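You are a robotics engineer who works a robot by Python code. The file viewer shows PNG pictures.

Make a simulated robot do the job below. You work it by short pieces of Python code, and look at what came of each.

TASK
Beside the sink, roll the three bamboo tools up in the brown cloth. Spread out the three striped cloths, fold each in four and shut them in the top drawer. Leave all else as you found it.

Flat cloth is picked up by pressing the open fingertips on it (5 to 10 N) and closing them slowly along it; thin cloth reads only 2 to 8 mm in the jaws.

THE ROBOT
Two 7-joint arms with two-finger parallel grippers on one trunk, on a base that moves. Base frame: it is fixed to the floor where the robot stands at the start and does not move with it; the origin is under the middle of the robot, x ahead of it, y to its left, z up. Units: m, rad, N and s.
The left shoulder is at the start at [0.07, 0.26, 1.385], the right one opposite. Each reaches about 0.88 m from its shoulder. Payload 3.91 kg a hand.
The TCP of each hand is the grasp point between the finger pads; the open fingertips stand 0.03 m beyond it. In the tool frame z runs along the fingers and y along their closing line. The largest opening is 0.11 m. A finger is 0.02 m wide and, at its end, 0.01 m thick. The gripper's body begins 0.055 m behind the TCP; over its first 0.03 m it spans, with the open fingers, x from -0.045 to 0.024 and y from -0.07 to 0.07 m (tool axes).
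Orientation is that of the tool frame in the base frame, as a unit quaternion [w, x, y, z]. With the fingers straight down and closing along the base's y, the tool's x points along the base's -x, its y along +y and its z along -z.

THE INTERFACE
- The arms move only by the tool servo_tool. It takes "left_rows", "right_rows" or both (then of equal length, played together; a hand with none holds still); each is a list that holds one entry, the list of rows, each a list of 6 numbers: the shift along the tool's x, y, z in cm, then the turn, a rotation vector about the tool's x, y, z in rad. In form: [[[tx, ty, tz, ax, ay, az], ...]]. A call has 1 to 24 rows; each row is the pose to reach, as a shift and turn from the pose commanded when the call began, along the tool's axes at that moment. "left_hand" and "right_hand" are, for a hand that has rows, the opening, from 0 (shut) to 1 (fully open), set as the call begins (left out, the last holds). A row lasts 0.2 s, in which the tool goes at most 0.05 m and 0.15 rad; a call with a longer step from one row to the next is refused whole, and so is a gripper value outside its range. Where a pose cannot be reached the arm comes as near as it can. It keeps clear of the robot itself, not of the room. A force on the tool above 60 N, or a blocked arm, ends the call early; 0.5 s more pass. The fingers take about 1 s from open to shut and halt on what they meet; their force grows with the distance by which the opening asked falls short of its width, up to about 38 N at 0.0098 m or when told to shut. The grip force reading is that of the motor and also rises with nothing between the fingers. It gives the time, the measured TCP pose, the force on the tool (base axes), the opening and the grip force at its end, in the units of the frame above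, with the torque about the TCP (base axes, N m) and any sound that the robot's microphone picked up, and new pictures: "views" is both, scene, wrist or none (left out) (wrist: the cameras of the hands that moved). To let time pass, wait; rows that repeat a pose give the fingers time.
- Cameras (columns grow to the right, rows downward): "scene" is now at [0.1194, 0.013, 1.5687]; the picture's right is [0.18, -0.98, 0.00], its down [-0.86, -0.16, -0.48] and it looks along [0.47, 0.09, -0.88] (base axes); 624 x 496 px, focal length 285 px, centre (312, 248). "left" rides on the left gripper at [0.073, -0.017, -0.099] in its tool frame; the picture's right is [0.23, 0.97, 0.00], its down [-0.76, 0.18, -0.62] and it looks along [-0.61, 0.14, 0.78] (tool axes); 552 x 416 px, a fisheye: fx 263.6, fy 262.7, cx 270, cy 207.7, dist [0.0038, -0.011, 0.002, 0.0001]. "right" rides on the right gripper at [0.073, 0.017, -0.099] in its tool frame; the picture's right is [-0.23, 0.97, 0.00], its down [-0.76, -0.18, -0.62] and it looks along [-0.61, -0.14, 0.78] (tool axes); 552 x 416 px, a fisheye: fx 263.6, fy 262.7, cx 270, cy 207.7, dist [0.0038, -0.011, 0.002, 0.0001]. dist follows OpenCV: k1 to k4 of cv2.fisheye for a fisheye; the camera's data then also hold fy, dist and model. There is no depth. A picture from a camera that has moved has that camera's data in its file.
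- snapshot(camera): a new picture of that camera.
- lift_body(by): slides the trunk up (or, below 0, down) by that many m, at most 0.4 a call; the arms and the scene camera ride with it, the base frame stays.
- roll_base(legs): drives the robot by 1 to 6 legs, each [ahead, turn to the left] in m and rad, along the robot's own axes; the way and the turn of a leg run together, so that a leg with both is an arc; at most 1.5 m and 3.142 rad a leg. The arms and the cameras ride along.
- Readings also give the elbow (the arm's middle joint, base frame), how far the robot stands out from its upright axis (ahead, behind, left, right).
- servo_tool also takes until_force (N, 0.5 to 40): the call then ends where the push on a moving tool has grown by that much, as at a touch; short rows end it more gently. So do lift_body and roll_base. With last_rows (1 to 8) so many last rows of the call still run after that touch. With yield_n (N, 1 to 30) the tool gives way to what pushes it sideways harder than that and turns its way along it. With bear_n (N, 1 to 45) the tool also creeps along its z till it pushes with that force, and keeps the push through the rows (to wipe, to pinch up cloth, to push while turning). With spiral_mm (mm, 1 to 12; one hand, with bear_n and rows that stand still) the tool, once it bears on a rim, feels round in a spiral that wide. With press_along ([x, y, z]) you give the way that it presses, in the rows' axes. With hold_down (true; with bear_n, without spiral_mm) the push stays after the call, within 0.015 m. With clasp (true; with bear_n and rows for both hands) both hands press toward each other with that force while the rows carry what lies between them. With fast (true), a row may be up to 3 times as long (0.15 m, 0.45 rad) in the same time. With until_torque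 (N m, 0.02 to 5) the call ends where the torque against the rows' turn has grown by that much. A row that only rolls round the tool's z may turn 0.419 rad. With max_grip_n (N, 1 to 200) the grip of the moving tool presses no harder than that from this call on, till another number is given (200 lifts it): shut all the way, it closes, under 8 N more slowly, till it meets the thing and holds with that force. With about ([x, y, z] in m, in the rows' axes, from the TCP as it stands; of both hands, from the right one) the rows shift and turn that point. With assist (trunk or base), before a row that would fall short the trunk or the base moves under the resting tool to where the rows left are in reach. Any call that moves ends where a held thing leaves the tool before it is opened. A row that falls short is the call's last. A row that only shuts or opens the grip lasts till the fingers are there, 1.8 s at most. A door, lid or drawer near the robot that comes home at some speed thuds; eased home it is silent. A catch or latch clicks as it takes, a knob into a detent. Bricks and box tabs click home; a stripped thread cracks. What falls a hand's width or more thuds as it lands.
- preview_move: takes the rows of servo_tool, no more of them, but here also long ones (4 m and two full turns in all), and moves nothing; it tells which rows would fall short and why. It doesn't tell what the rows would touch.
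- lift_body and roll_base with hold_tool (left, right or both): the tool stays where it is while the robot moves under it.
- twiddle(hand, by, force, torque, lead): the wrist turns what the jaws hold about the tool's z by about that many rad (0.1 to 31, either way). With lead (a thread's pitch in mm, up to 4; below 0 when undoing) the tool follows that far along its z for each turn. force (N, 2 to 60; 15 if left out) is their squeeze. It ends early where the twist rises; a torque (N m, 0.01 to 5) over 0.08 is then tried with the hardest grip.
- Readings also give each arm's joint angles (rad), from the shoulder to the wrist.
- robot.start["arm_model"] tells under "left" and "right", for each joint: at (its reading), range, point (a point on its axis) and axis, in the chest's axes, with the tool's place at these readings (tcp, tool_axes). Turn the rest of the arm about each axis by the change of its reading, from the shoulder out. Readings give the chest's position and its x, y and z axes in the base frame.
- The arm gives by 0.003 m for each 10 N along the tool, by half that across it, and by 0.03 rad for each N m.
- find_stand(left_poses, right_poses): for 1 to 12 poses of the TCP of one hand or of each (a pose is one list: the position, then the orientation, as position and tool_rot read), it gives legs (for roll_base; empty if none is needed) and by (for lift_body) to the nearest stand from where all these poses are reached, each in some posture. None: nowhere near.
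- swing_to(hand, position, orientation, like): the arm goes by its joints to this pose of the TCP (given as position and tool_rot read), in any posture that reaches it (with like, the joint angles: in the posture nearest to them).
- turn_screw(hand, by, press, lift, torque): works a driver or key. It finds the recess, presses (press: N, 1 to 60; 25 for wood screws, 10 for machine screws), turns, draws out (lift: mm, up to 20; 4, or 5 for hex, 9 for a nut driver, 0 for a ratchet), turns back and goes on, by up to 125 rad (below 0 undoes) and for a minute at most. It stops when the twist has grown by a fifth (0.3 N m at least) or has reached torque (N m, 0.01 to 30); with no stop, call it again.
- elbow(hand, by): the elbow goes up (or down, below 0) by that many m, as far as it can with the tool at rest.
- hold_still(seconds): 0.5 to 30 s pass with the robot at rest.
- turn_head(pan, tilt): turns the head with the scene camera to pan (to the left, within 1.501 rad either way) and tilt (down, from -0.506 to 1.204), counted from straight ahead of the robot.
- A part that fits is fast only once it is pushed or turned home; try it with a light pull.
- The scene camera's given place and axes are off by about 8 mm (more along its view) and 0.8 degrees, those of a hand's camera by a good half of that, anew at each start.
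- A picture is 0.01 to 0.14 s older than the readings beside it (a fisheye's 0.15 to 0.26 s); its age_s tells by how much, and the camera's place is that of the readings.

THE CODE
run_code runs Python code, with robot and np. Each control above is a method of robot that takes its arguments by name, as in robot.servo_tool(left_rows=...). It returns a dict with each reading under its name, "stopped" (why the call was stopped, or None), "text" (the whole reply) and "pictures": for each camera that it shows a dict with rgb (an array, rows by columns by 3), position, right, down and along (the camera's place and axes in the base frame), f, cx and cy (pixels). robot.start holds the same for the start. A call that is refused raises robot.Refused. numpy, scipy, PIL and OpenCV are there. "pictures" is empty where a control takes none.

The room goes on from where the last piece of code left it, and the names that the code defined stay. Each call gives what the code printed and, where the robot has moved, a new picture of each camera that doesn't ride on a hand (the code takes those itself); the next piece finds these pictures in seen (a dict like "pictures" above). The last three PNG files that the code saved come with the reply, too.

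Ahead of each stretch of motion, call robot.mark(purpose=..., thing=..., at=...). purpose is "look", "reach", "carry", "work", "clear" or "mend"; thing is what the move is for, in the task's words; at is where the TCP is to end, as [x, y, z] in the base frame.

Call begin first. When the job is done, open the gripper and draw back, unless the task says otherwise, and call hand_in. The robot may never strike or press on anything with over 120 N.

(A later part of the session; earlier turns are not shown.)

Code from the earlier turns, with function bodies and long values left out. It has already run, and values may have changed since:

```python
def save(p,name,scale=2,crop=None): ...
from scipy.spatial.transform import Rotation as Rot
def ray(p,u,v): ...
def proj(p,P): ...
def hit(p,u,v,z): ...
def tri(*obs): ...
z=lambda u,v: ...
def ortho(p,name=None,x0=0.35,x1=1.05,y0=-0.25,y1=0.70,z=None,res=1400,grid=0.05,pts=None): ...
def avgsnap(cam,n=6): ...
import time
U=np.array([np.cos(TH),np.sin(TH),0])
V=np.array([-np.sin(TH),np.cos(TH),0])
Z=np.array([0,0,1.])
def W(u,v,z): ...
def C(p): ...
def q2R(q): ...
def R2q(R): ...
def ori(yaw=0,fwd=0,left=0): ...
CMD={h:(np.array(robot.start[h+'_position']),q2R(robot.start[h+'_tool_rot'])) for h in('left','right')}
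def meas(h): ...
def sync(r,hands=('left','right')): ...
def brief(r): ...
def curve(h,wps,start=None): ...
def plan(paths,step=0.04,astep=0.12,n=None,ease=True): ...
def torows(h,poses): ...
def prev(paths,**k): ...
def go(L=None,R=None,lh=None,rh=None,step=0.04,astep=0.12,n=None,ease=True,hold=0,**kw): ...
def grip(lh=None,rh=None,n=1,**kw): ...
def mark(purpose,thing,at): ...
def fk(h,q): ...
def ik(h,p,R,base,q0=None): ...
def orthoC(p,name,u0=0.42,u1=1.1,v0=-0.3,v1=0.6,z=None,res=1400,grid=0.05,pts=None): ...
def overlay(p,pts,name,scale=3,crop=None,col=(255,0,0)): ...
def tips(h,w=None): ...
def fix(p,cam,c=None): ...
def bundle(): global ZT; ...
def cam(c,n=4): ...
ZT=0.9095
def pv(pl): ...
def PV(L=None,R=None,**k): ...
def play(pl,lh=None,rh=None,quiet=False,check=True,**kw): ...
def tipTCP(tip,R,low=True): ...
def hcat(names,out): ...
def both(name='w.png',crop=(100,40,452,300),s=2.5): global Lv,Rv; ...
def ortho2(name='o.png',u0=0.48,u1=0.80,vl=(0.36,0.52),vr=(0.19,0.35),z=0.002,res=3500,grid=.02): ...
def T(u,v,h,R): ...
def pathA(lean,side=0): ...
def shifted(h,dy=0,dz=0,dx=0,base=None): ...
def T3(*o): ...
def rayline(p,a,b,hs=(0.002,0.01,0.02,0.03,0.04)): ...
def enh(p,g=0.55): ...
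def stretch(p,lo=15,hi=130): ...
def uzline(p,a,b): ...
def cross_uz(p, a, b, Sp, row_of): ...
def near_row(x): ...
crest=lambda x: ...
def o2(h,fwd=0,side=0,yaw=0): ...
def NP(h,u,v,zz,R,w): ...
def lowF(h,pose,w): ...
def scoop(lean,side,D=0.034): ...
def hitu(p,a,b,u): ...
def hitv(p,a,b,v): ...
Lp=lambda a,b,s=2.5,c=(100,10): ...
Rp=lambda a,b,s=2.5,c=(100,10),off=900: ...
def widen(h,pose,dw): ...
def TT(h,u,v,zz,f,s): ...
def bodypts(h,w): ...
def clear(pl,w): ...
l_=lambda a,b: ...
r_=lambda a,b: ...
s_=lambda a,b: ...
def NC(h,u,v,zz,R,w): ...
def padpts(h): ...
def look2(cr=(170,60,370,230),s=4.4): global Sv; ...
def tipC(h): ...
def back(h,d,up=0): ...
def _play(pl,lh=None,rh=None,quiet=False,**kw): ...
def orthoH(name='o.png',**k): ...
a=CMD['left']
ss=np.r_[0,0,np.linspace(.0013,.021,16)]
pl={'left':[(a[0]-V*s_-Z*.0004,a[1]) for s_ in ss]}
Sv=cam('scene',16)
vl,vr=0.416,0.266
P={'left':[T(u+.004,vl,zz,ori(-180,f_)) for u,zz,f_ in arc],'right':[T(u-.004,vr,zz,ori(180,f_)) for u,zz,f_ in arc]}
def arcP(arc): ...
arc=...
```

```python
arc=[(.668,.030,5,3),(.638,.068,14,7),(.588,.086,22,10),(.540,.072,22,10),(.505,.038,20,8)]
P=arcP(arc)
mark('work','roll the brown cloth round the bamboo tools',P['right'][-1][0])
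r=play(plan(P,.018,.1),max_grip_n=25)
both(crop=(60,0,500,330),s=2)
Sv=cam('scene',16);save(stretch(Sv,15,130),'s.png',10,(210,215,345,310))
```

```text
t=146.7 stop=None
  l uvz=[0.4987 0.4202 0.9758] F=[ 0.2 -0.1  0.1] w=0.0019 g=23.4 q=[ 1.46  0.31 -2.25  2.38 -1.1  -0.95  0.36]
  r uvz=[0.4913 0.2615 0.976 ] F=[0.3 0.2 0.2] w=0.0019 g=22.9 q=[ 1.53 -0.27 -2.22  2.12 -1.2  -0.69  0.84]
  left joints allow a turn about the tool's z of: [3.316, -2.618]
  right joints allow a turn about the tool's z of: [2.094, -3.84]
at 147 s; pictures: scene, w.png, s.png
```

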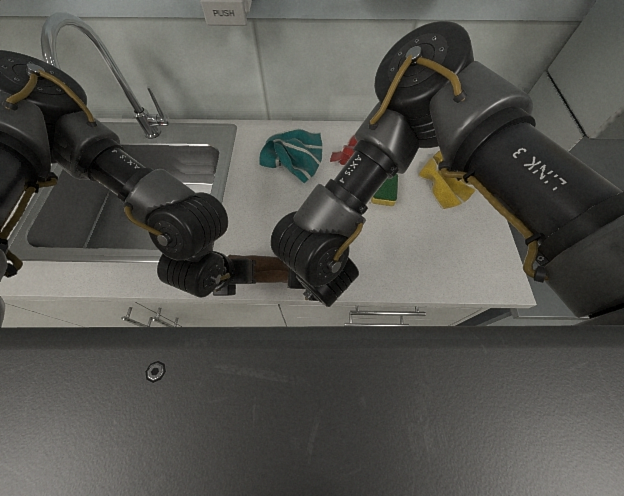

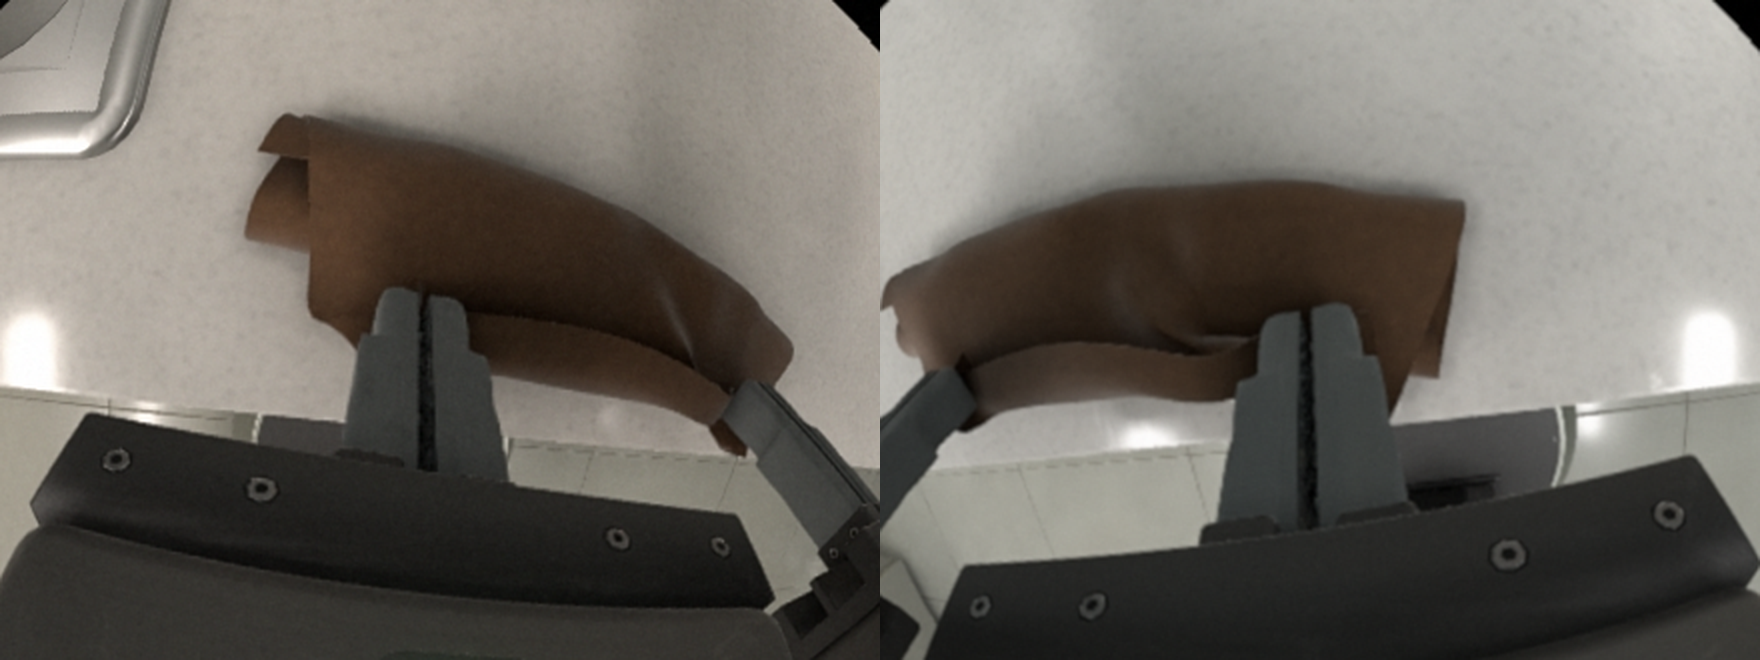

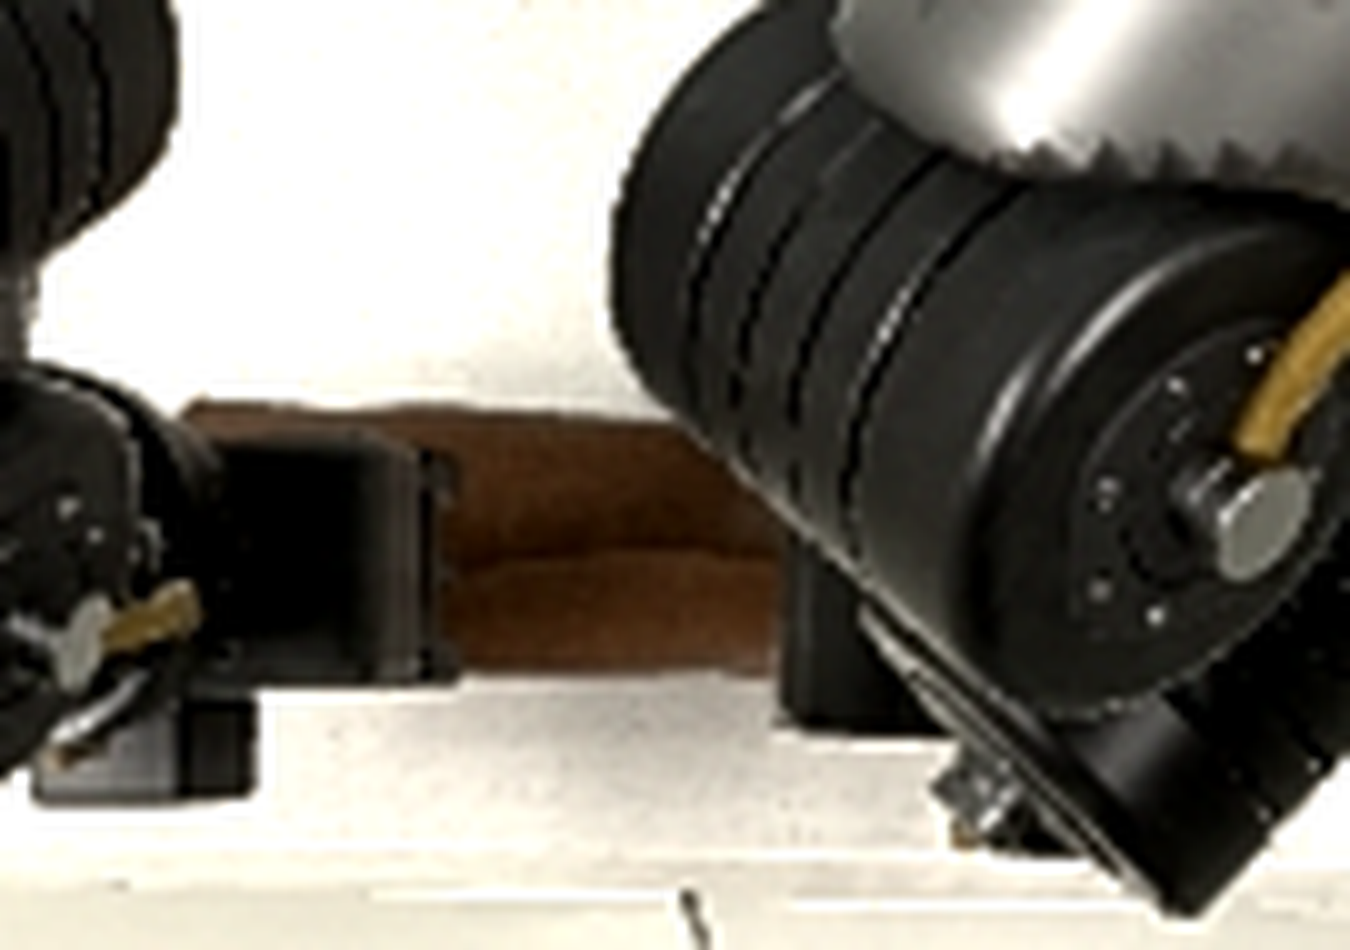

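```python
def o3(h,fwd=0,side=0):
    s=1 if h=='right' else -1
    return Rot.from_rotvec(-np.radians(fwd)*V)*Rot.from_rotvec(np.radians(side*s)*U)*ori(180)
def arcP(arc): return {'left':[T(u+.003,vl,zz,o3('left',f_,s_)) for u,zz,f_,s_ in arc],'right':[T(u-.003,vr,zz,o3('right',f_,s_)) for u,zz,f_,s_ in arc]}
for mid in[[(20,35),(32,48),(55,48),(80,42)],[(22,32),(40,45),(60,42),(85,35)],[(18,38),(30,52),(55,52),(85,45)]]:
    arc=[(u,zz,*m) for (u,zz),m in zip([(.503,.040),(.499,.042),(.491,.042),(.480,.036)],mid)]
    pl=plan(arcP(arc),.018,.12);print(mid,len(pl['left']),clear(pl,.002),pv(pl)['text'][:200])
ortho2(u0=0.45,u1=0.62,vl=(0.33,0.50),vr=(0.19,0.36),res=4500,grid=.01,z=0.003)
```

```text
[(20, 35), (32, 48), (55, 48), (80, 42)] 15 {'left': (0.0251, -0.0019), 'right': (0.0251, 0.0027)} every row is in reach
[(22, 32), (40, 45), (60, 42), (85, 35)] 15 {'left': (0.0256, 0.0058), 'right': (0.0256, 0.0113)} every row is in reach
[(18, 38), (30, 52), (55, 52), (85, 45)] 17 {'left': (0.0255, -0.0079), 'right': (0.0255, -0.0049)} every row is in reach
at 147 s; pictures: scene, o.png
```

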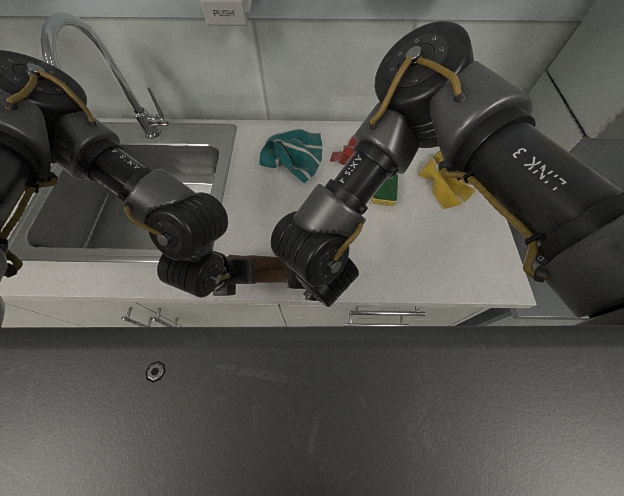

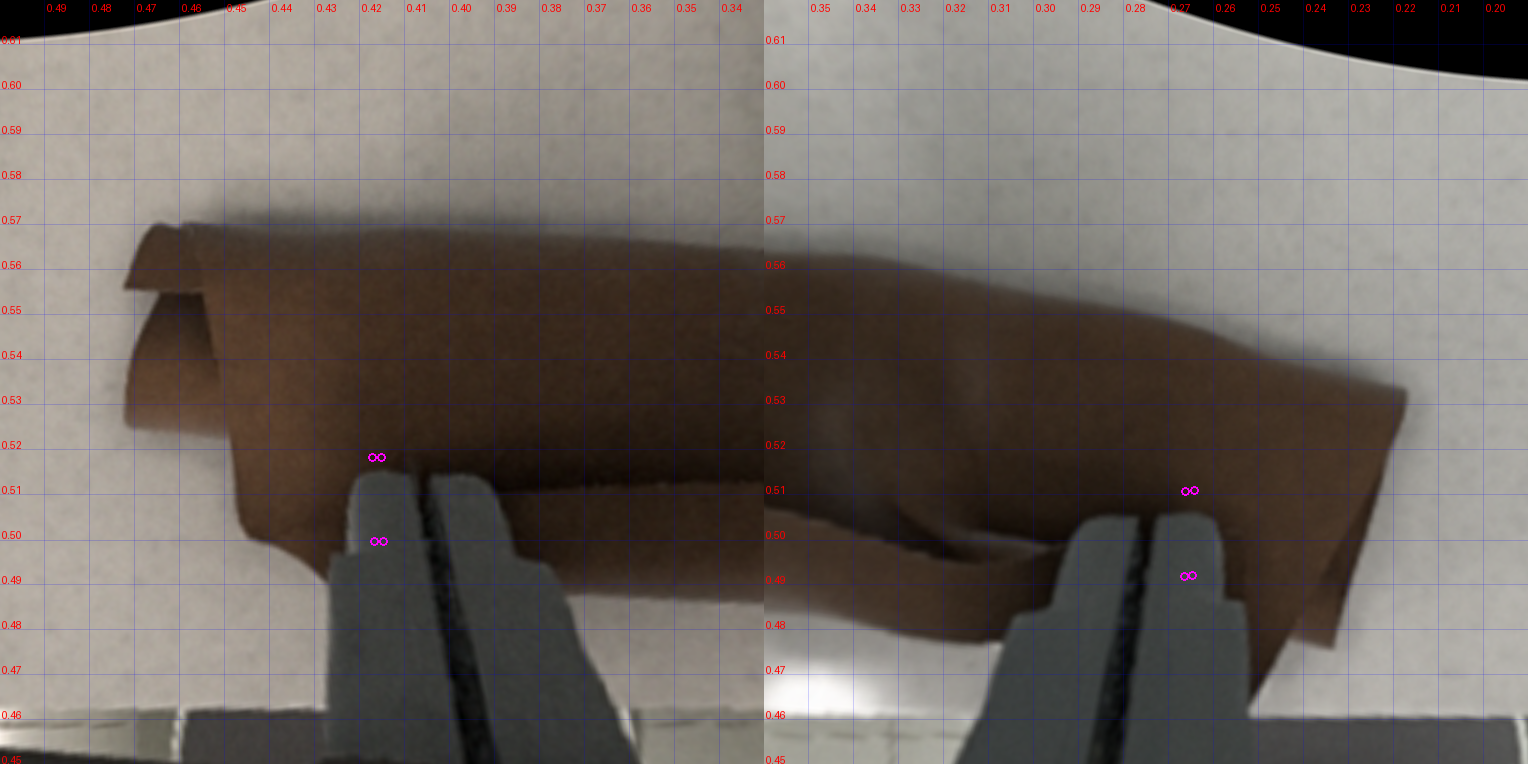

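```python
mid=[(22,32),(40,45),(60,42),(86,35)]
P={'left':[T(u,vl,zz,o3('left',*m)) for (u,zz),m in zip([(.507,.043),(.505,.048),(.499,.048),(.491,.044)],mid)],
   'right':[T(u,vr,zz,o3('right',*m)) for (u,zz),m in zip([(.500,.044),(.496,.049),(.488,.049),(.477,.045)],mid)]}
pl=plan(P,.018,.12);print(clear(pl,.002))
mark('work','hem of the brown cloth',P['right'][-1][0])
r=play(pl)
both(crop=(60,0,500,330),s=2)
Sv=cam('scene',16);save(stretch(Sv,15,130),'s.png',10,(210,230,345,320))
```

```text
{'left': (0.0337, 0.0012), 'right': (0.0344, 0.0136)}
t=150.2 stop=None
  l uvz=[0.4665 0.434  0.9552] F=[-0.4 -0.3 -0.1] w=0.0019 g=23.1 q=[ 0.2   0.84 -1.75  1.96  1.05  0.12 -2.66]
  r uvz=[0.4525 0.2486 0.9573] F=[0.6 0.3 0. ] w=0.0019 g=23.2 q=[ 0.19  0.4  -1.84  1.88  1.22 -0.09 -2.95]
  left joints allow a turn about the tool's z of: [0.349, -5.76]
  right joints allow a turn about the tool's z of: [6.109, 0.0]
at 150 s; pictures: scene, w.png, s.png
```

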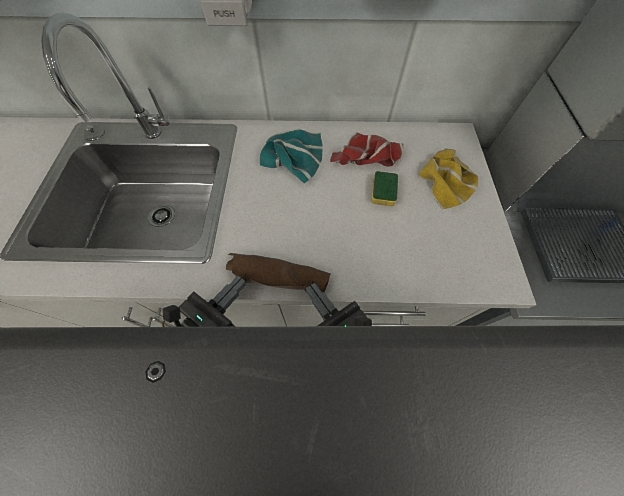

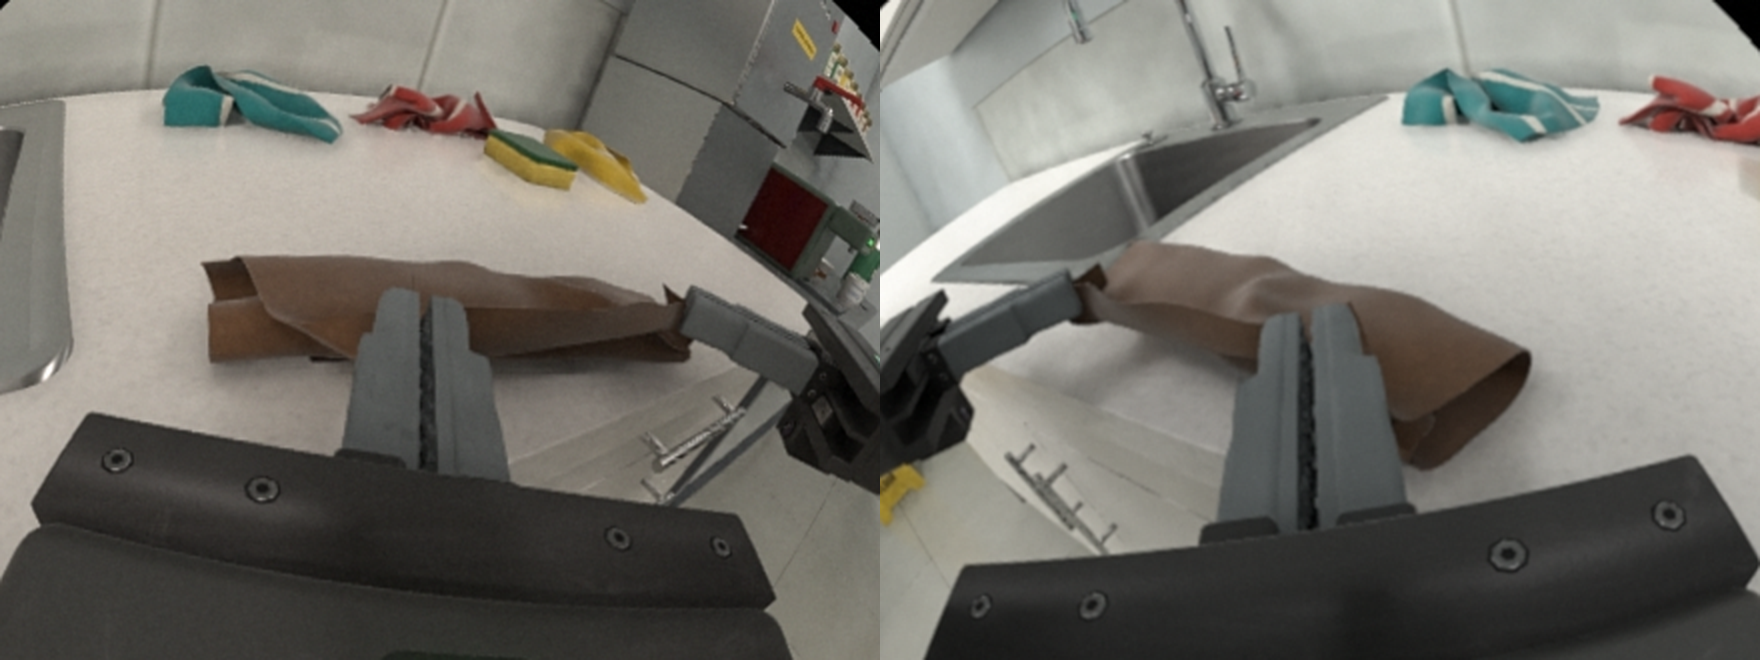

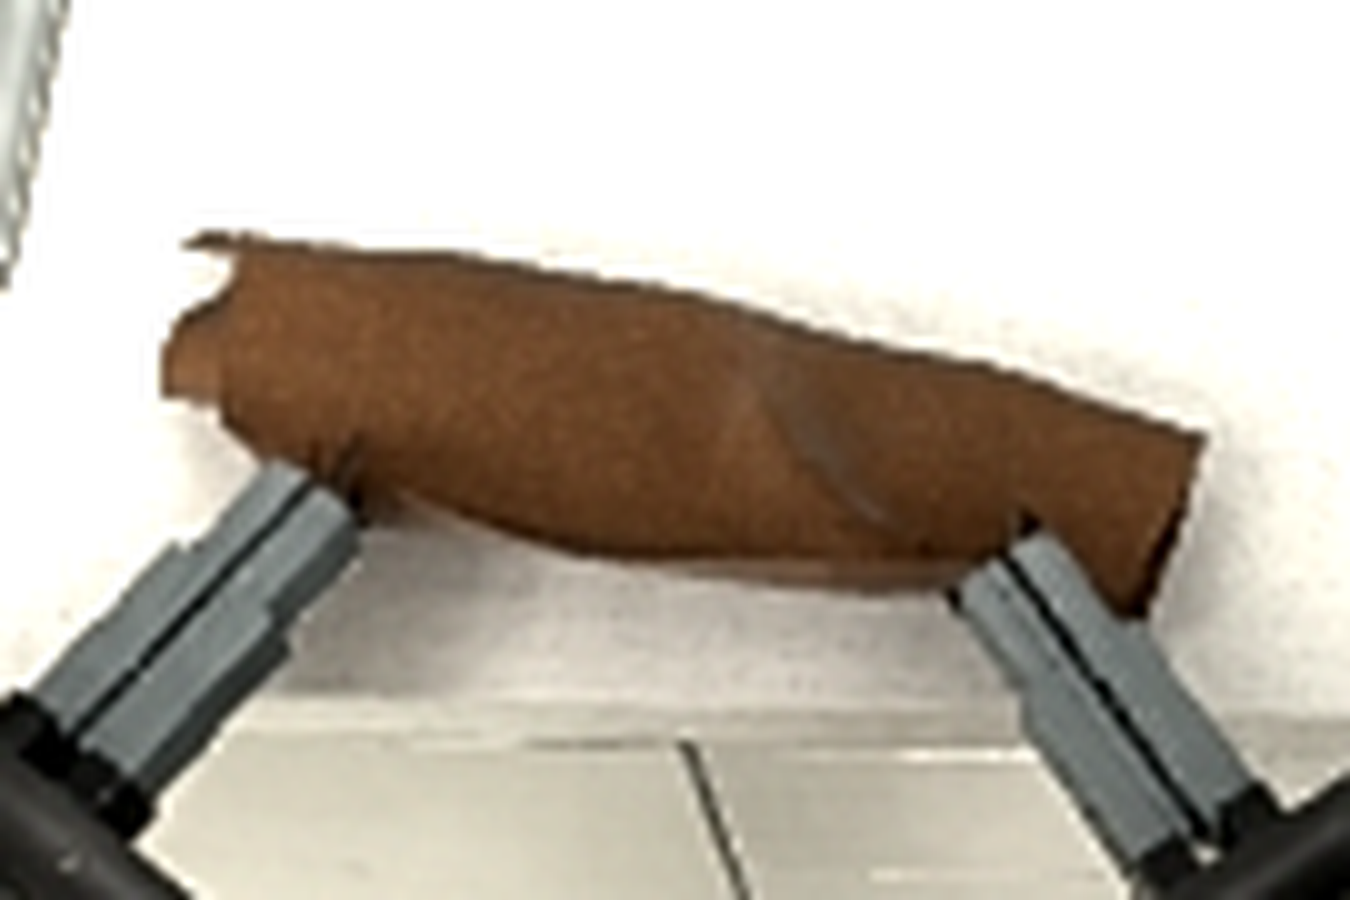

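```python
Lv=cam('left',12);Rv=cam('right',12)
save(stretch(Lv,10,170),'l.png',9,(150,115,310,205));save(stretch(Rv,10,170),'r.png',7,(140,105,400,245))
print(rayline(Lv,60+312/2,357/2,(0.002,0.005)),rayline(Lv,60+210/2,361/2,(0.002,)))
```

```text
[(0.531, 0.426, 0.002), (0.527, 0.428, 0.005)] [(0.539, 0.464, 0.002)]
at 150 s; pictures: l.png, r.png
```

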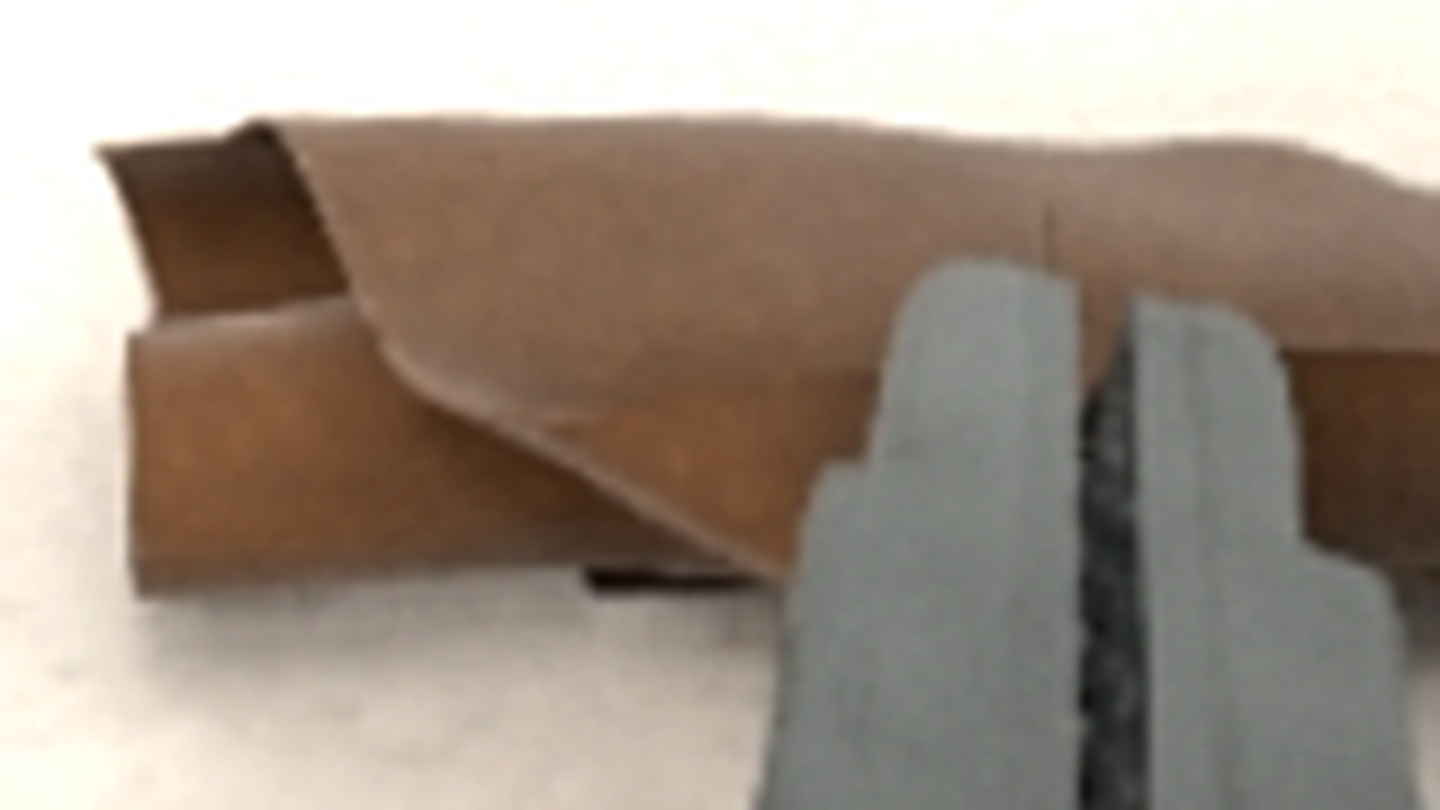

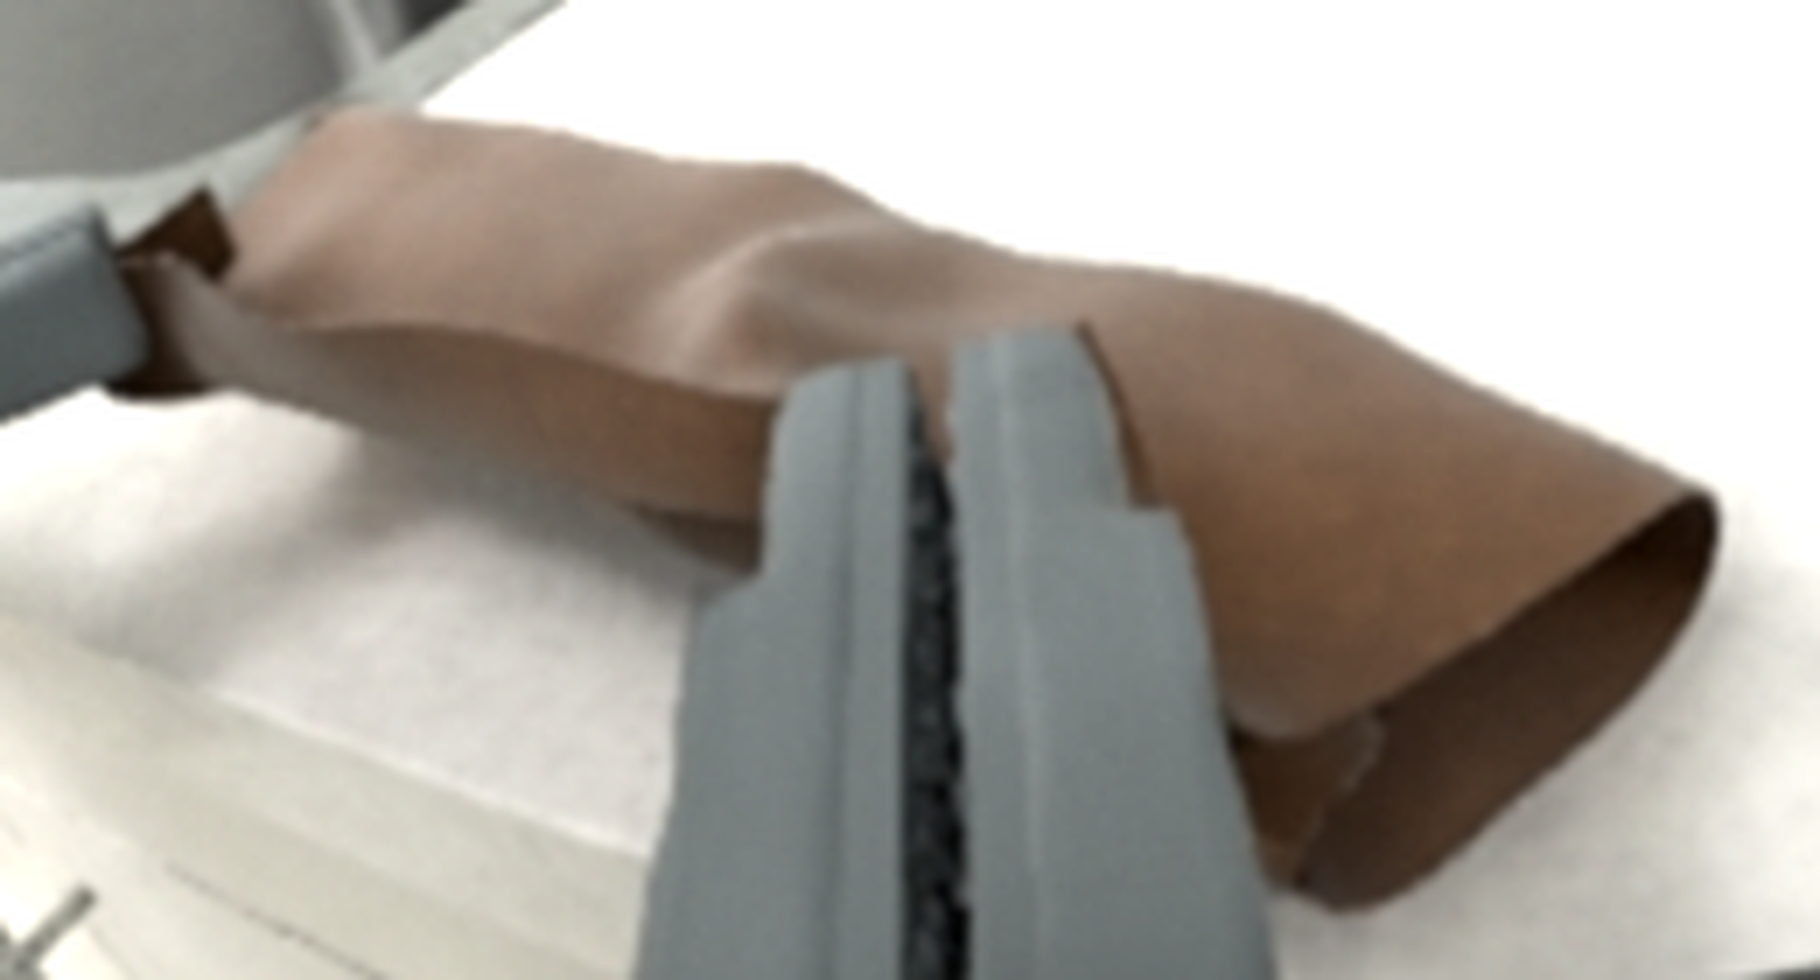

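```python
QL,QR=CMD['left'][1],CMD['right'][1]
P={'left':[T(.483,vl,.036,QL),T(.478,vl,.027,QL)],'right':[T(.468,vr,.036,QR),T(.462,vr,.026,QR)]}
pl=plan(P,.008,.12,ease=False);print(clear(pl,.03))
r=play(pl,quiet=True)
mark('clear','roll of brown cloth',T(.43,vr-.02,.03,QR)[0])
pl={h:[back(h,0.001),back(h,.008),back(h,.02),back(h,.035,.003)] for h in('left','right')}
r=play(pl,lh=0.025,rh=0.025)
both(crop=(60,0,500,330),s=2)
Sv=cam('scene',16);save(stretch(Sv,15,160),'s.png',10,(210,230,345,320))
```

```text
{'left': (0.0161, 0.0037), 'right': (0.0151, 0.0182)}
t=153.0 stop=None
  l uvz=[0.425  0.4537 0.943 ] F=[ 0.  -0.4 -0.3] w=0.0251 g=0.0 q=[ 0.11  0.87 -1.77  1.93  1.11  0.23 -2.66]
  r uvz=[0.4091 0.2285 0.9425] F=[0.7 0.3 0.5] w=0.0251 g=0.1 q=[ 0.08  0.44 -1.83  1.87  1.22  0.02 -2.96]
  left joints allow a turn about the tool's z of: [0.349, -5.76]
  right joints allow a turn about the tool's z of: [6.109, 0.0]
at 153 s; pictures: scene, w.png, s.png
```

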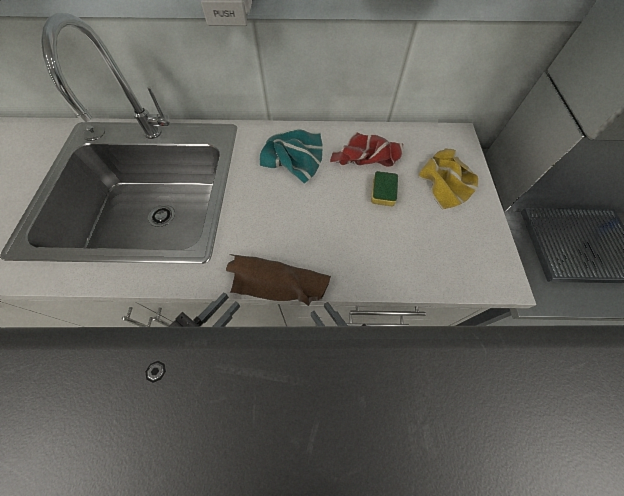

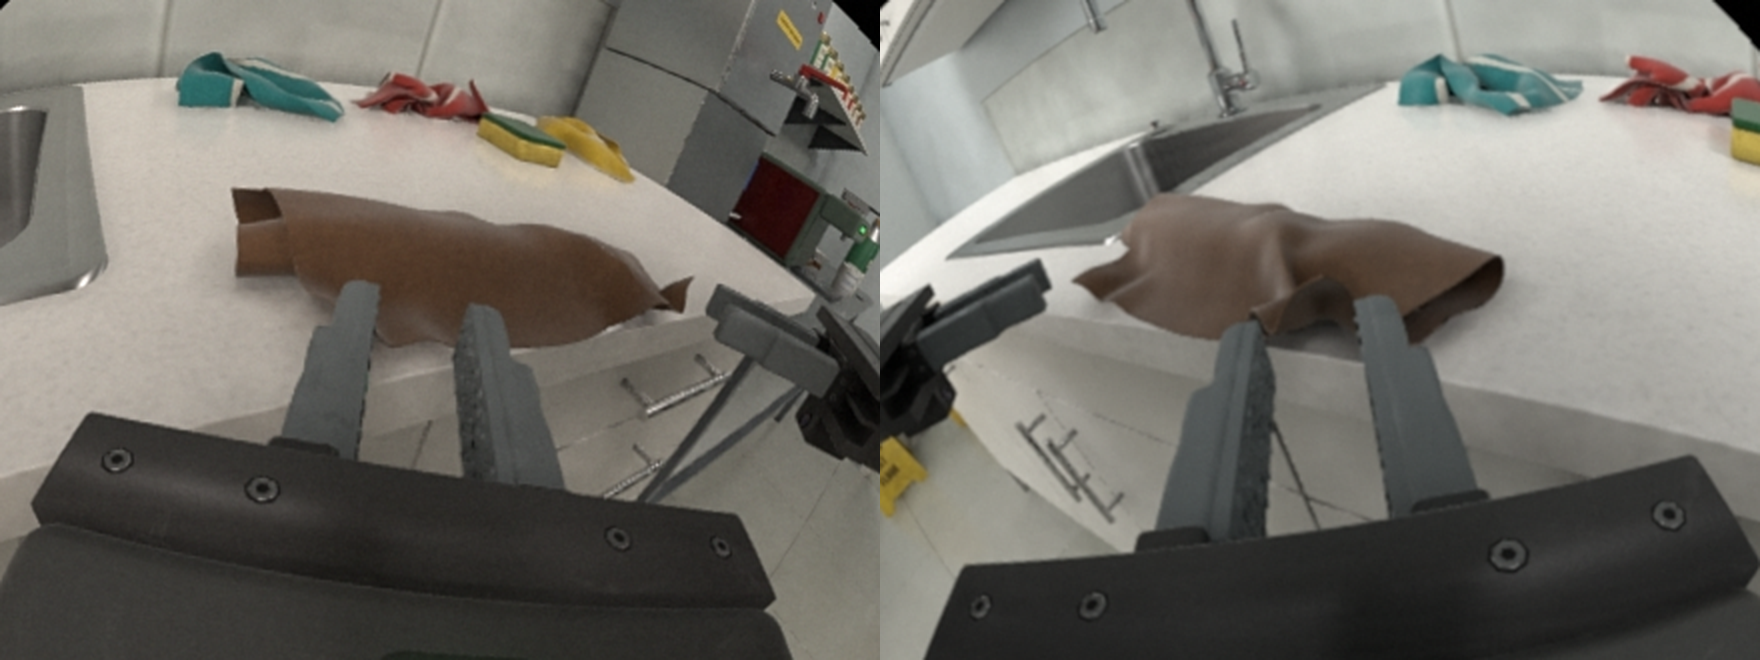

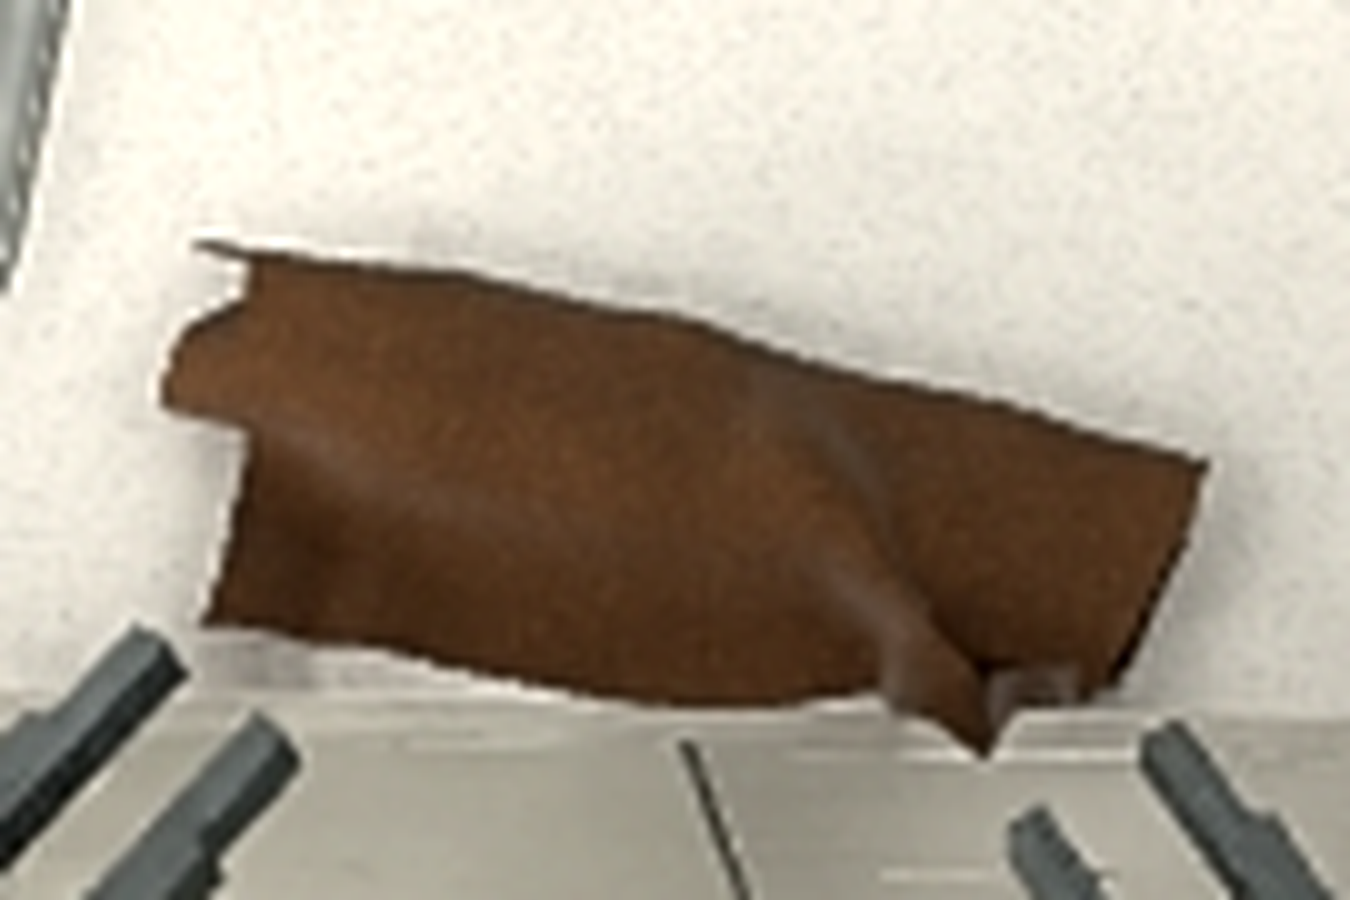

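```python
for x,y in[(210,245),(700,322),(1208,465),(165,405),(1120,690),(205,625),(700,707)]: print(rayline(Sv,210+x/10,230+y/10,(0.003,.015,0.03)))
Q=ori(-101);g=T(.519,.348,.006,Q)
mark('reach','roll of brown cloth',g[0])
Lw=[T(.45,.44,.075,o3('left',55,35)),T(.49,.39,.085,Rot.from_rotvec(Z*np.radians(-10))*o2('left',22,22)*Rot.from_rotvec([0,0,.45])),T(.519,.35,.065,Q),T(.519,.348,.042,Q)]
pl=plan({'left':Lw},.03,.13);print(clear(pl,.08),len(pl['left']))
r=play(pl,lh=0.08)
both(crop=(60,0,500,330),s=2)
orthoC(Lv,'o.png',u0=0.43,u1=0.62,v0=0.25,v1=0.5,res=4000,z=ZT+.012,grid=.01,pts=[C(p) for p in tips('left')])
```

```text
[(0.575, 0.471, 0.003), (0.569, 0.467, 0.015), (0.562, 0.462, 0.03)]
[(0.556, 0.345, 0.003), (0.551, 0.344, 0.015), (0.544, 0.342, 0.03)]
[(0.52, 0.219, 0.003), (0.516, 0.22, 0.015), (0.51, 0.22, 0.03)]
[(0.531, 0.475, 0.003), (0.526, 0.471, 0.015), (0.52, 0.466, 0.03)]
[(0.464, 0.24, 0.003), (0.46, 0.24, 0.015), (0.455, 0.241, 0.03)]
[(0.475, 0.457, 0.003), (0.471, 0.453, 0.015), (0.466, 0.448, 0.03)]
[(0.458, 0.338, 0.003), (0.454, 0.337, 0.015), (0.45, 0.335, 0.03)]
{'left': (0.025, 0.0437)} 23
Traceback (most recent call last):
  File "code82", line 7, in <module>
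    r=play(pl,lh=0.08)
  File "code19", line 6, in play
    if 'every row is in reach' not in t: raise RuntimeError(t)
                                         ^^^^^^^^^^^^^^^^^^^^^
RuntimeError: left hand would fall short: row 9, 10, 11, 12, 13, 14, 15, 16, 17, 18 (row 9: joint 4 at its end (1 is at the shoulder); short by 0.007 m and 0.122 rad; another posture of the arm reaches the last pose; with assist the robot looks for a place from which the rows are in reach)
at 153 s; pictures: scene
```

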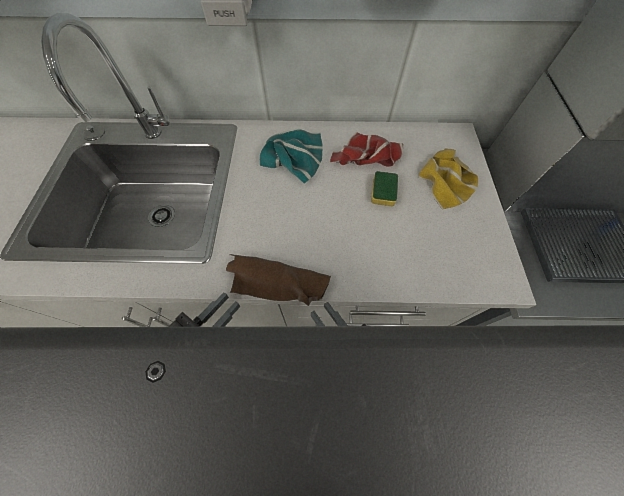

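```python
Rz=lambda a:Rot.from_rotvec([0,0,np.radians(a)])
Q=ori(-101);g=T(.521,.348,.006,Q)
cands=[[T(.46,.45,.065,o2('left',55,48)*Rz(70)),T(.51,.41,.075,o2('left',20,40)*Rz(40)),T(.523,.36,.06,o2('left',0,14,-8)*Rz(5)),T(.521,.348,.042,Q)],
       [T(.47,.45,.065,o2('left',50,50)*Rz(70)),T(.53,.41,.07,o2('left',12,38)*Rz(40)),T(.525,.36,.058,o2('left',-3,12,-8)*Rz(5)),T(.521,.348,.042,Q)]]
for Lw in cands:
    pl=plan({'left':Lw},.03,.13);t=pv(pl)['text'];print(clear(pl,.08),len(pl['left']),t[:150])
    if 'every row' in t: break
mark('reach','roll of brown cloth',g[0])
r=play(pl,lh=0.08)
both(crop=(60,0,500,330),s=2)
orthoC(Lv,'o.png',u0=0.43,u1=0.62,v0=0.25,v1=0.5,res=4000,z=ZT+.012,grid=.01,pts=[C(p) for p in tips('left')])
```

```text
{'left': (0.0207, 0.0423)} 25 every row is in reach
t=159.2 stop=None
  l uvz=[0.5208 0.3489 0.9816] F=[-0.2  0.3  0.6] w=0.0806 g=0.1 q=[ 1.46  0.17 -1.98  2.04 -1.23 -0.29  1.63]
  r uvz=[0.4092 0.2292 0.9426] F=[ 0.4  0.2 -0.1] w=0.0251 g=0.1 q=[ 0.08  0.44 -1.83  1.87  1.22  0.02 -2.96]
  left joints allow a turn about the tool's z of: [4.712, -1.396]
at 159 s; pictures: scene, w.png, o.png
```

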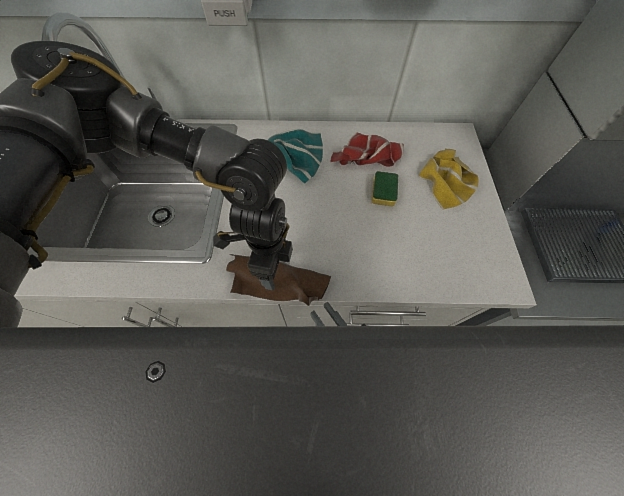

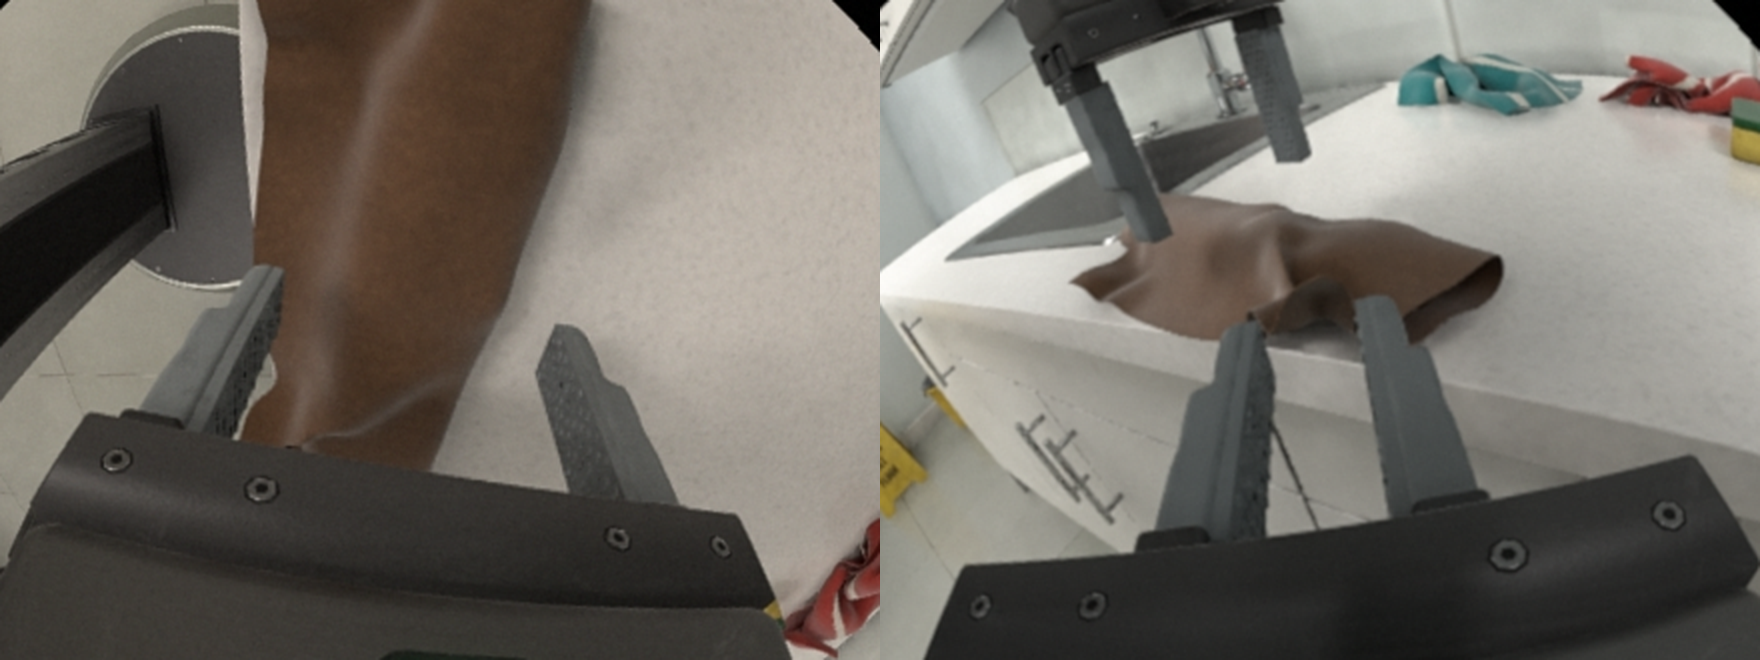

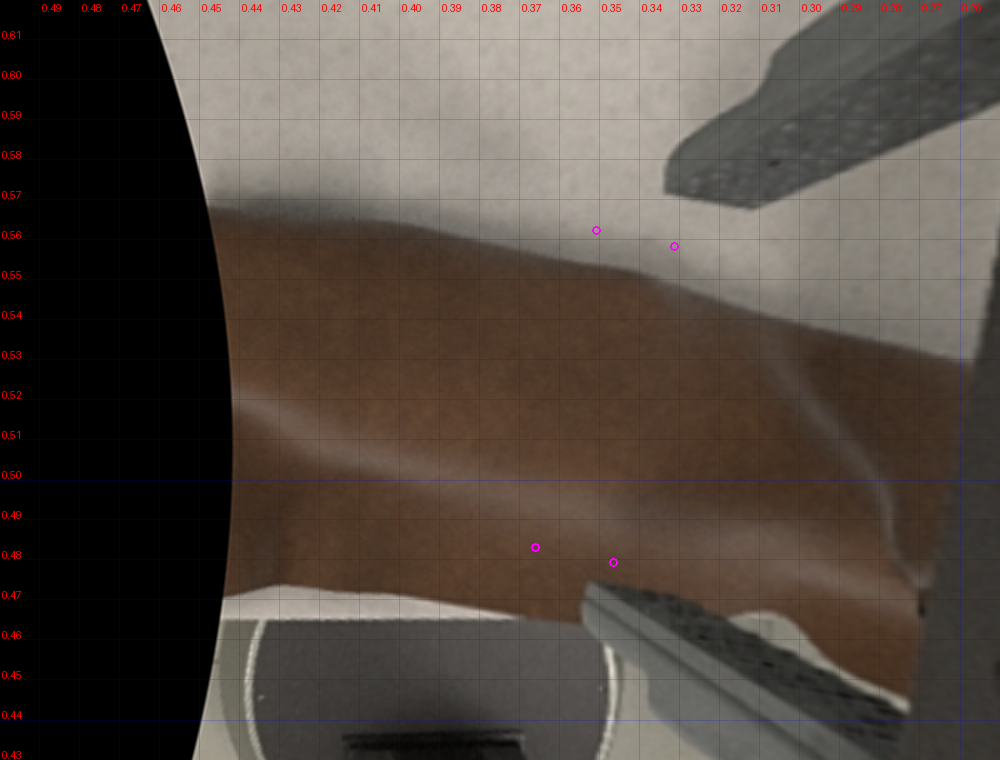

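```python
S=cam('scene',4)
orthoC(S,'o.png',0.42,1.08,-0.30,0.62,ZT,0.001,0.05)
both(None,1.5)
print(tipC('left'),tipC('right'))
import inspect
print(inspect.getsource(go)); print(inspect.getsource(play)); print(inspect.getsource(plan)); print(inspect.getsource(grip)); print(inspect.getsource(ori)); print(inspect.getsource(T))
```

```text
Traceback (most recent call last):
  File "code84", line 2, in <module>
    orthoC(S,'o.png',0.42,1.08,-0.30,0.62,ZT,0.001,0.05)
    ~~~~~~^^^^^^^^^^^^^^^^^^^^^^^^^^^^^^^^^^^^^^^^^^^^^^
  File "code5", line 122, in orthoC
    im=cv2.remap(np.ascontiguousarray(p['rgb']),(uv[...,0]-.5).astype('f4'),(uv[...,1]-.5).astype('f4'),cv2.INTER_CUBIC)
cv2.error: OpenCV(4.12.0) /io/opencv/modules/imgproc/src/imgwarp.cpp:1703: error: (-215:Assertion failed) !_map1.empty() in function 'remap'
at 159 s; pictures: none, as the robot has not moved
```

```python
import inspect
S=cam('scene',4)
orthoC(S,'o.png',0.42,1.08,-0.30,0.62,res=1300)
both('w.png',(0,0,552,416),1.6)
save(S,'s.png',2)
print(tipC('left'),tipC('right'))
```

```text
[0.521 0.348 0.042] [0.4334 0.2459 0.031 ]
at 159 s; pictures: o.png, w.png, s.png
```

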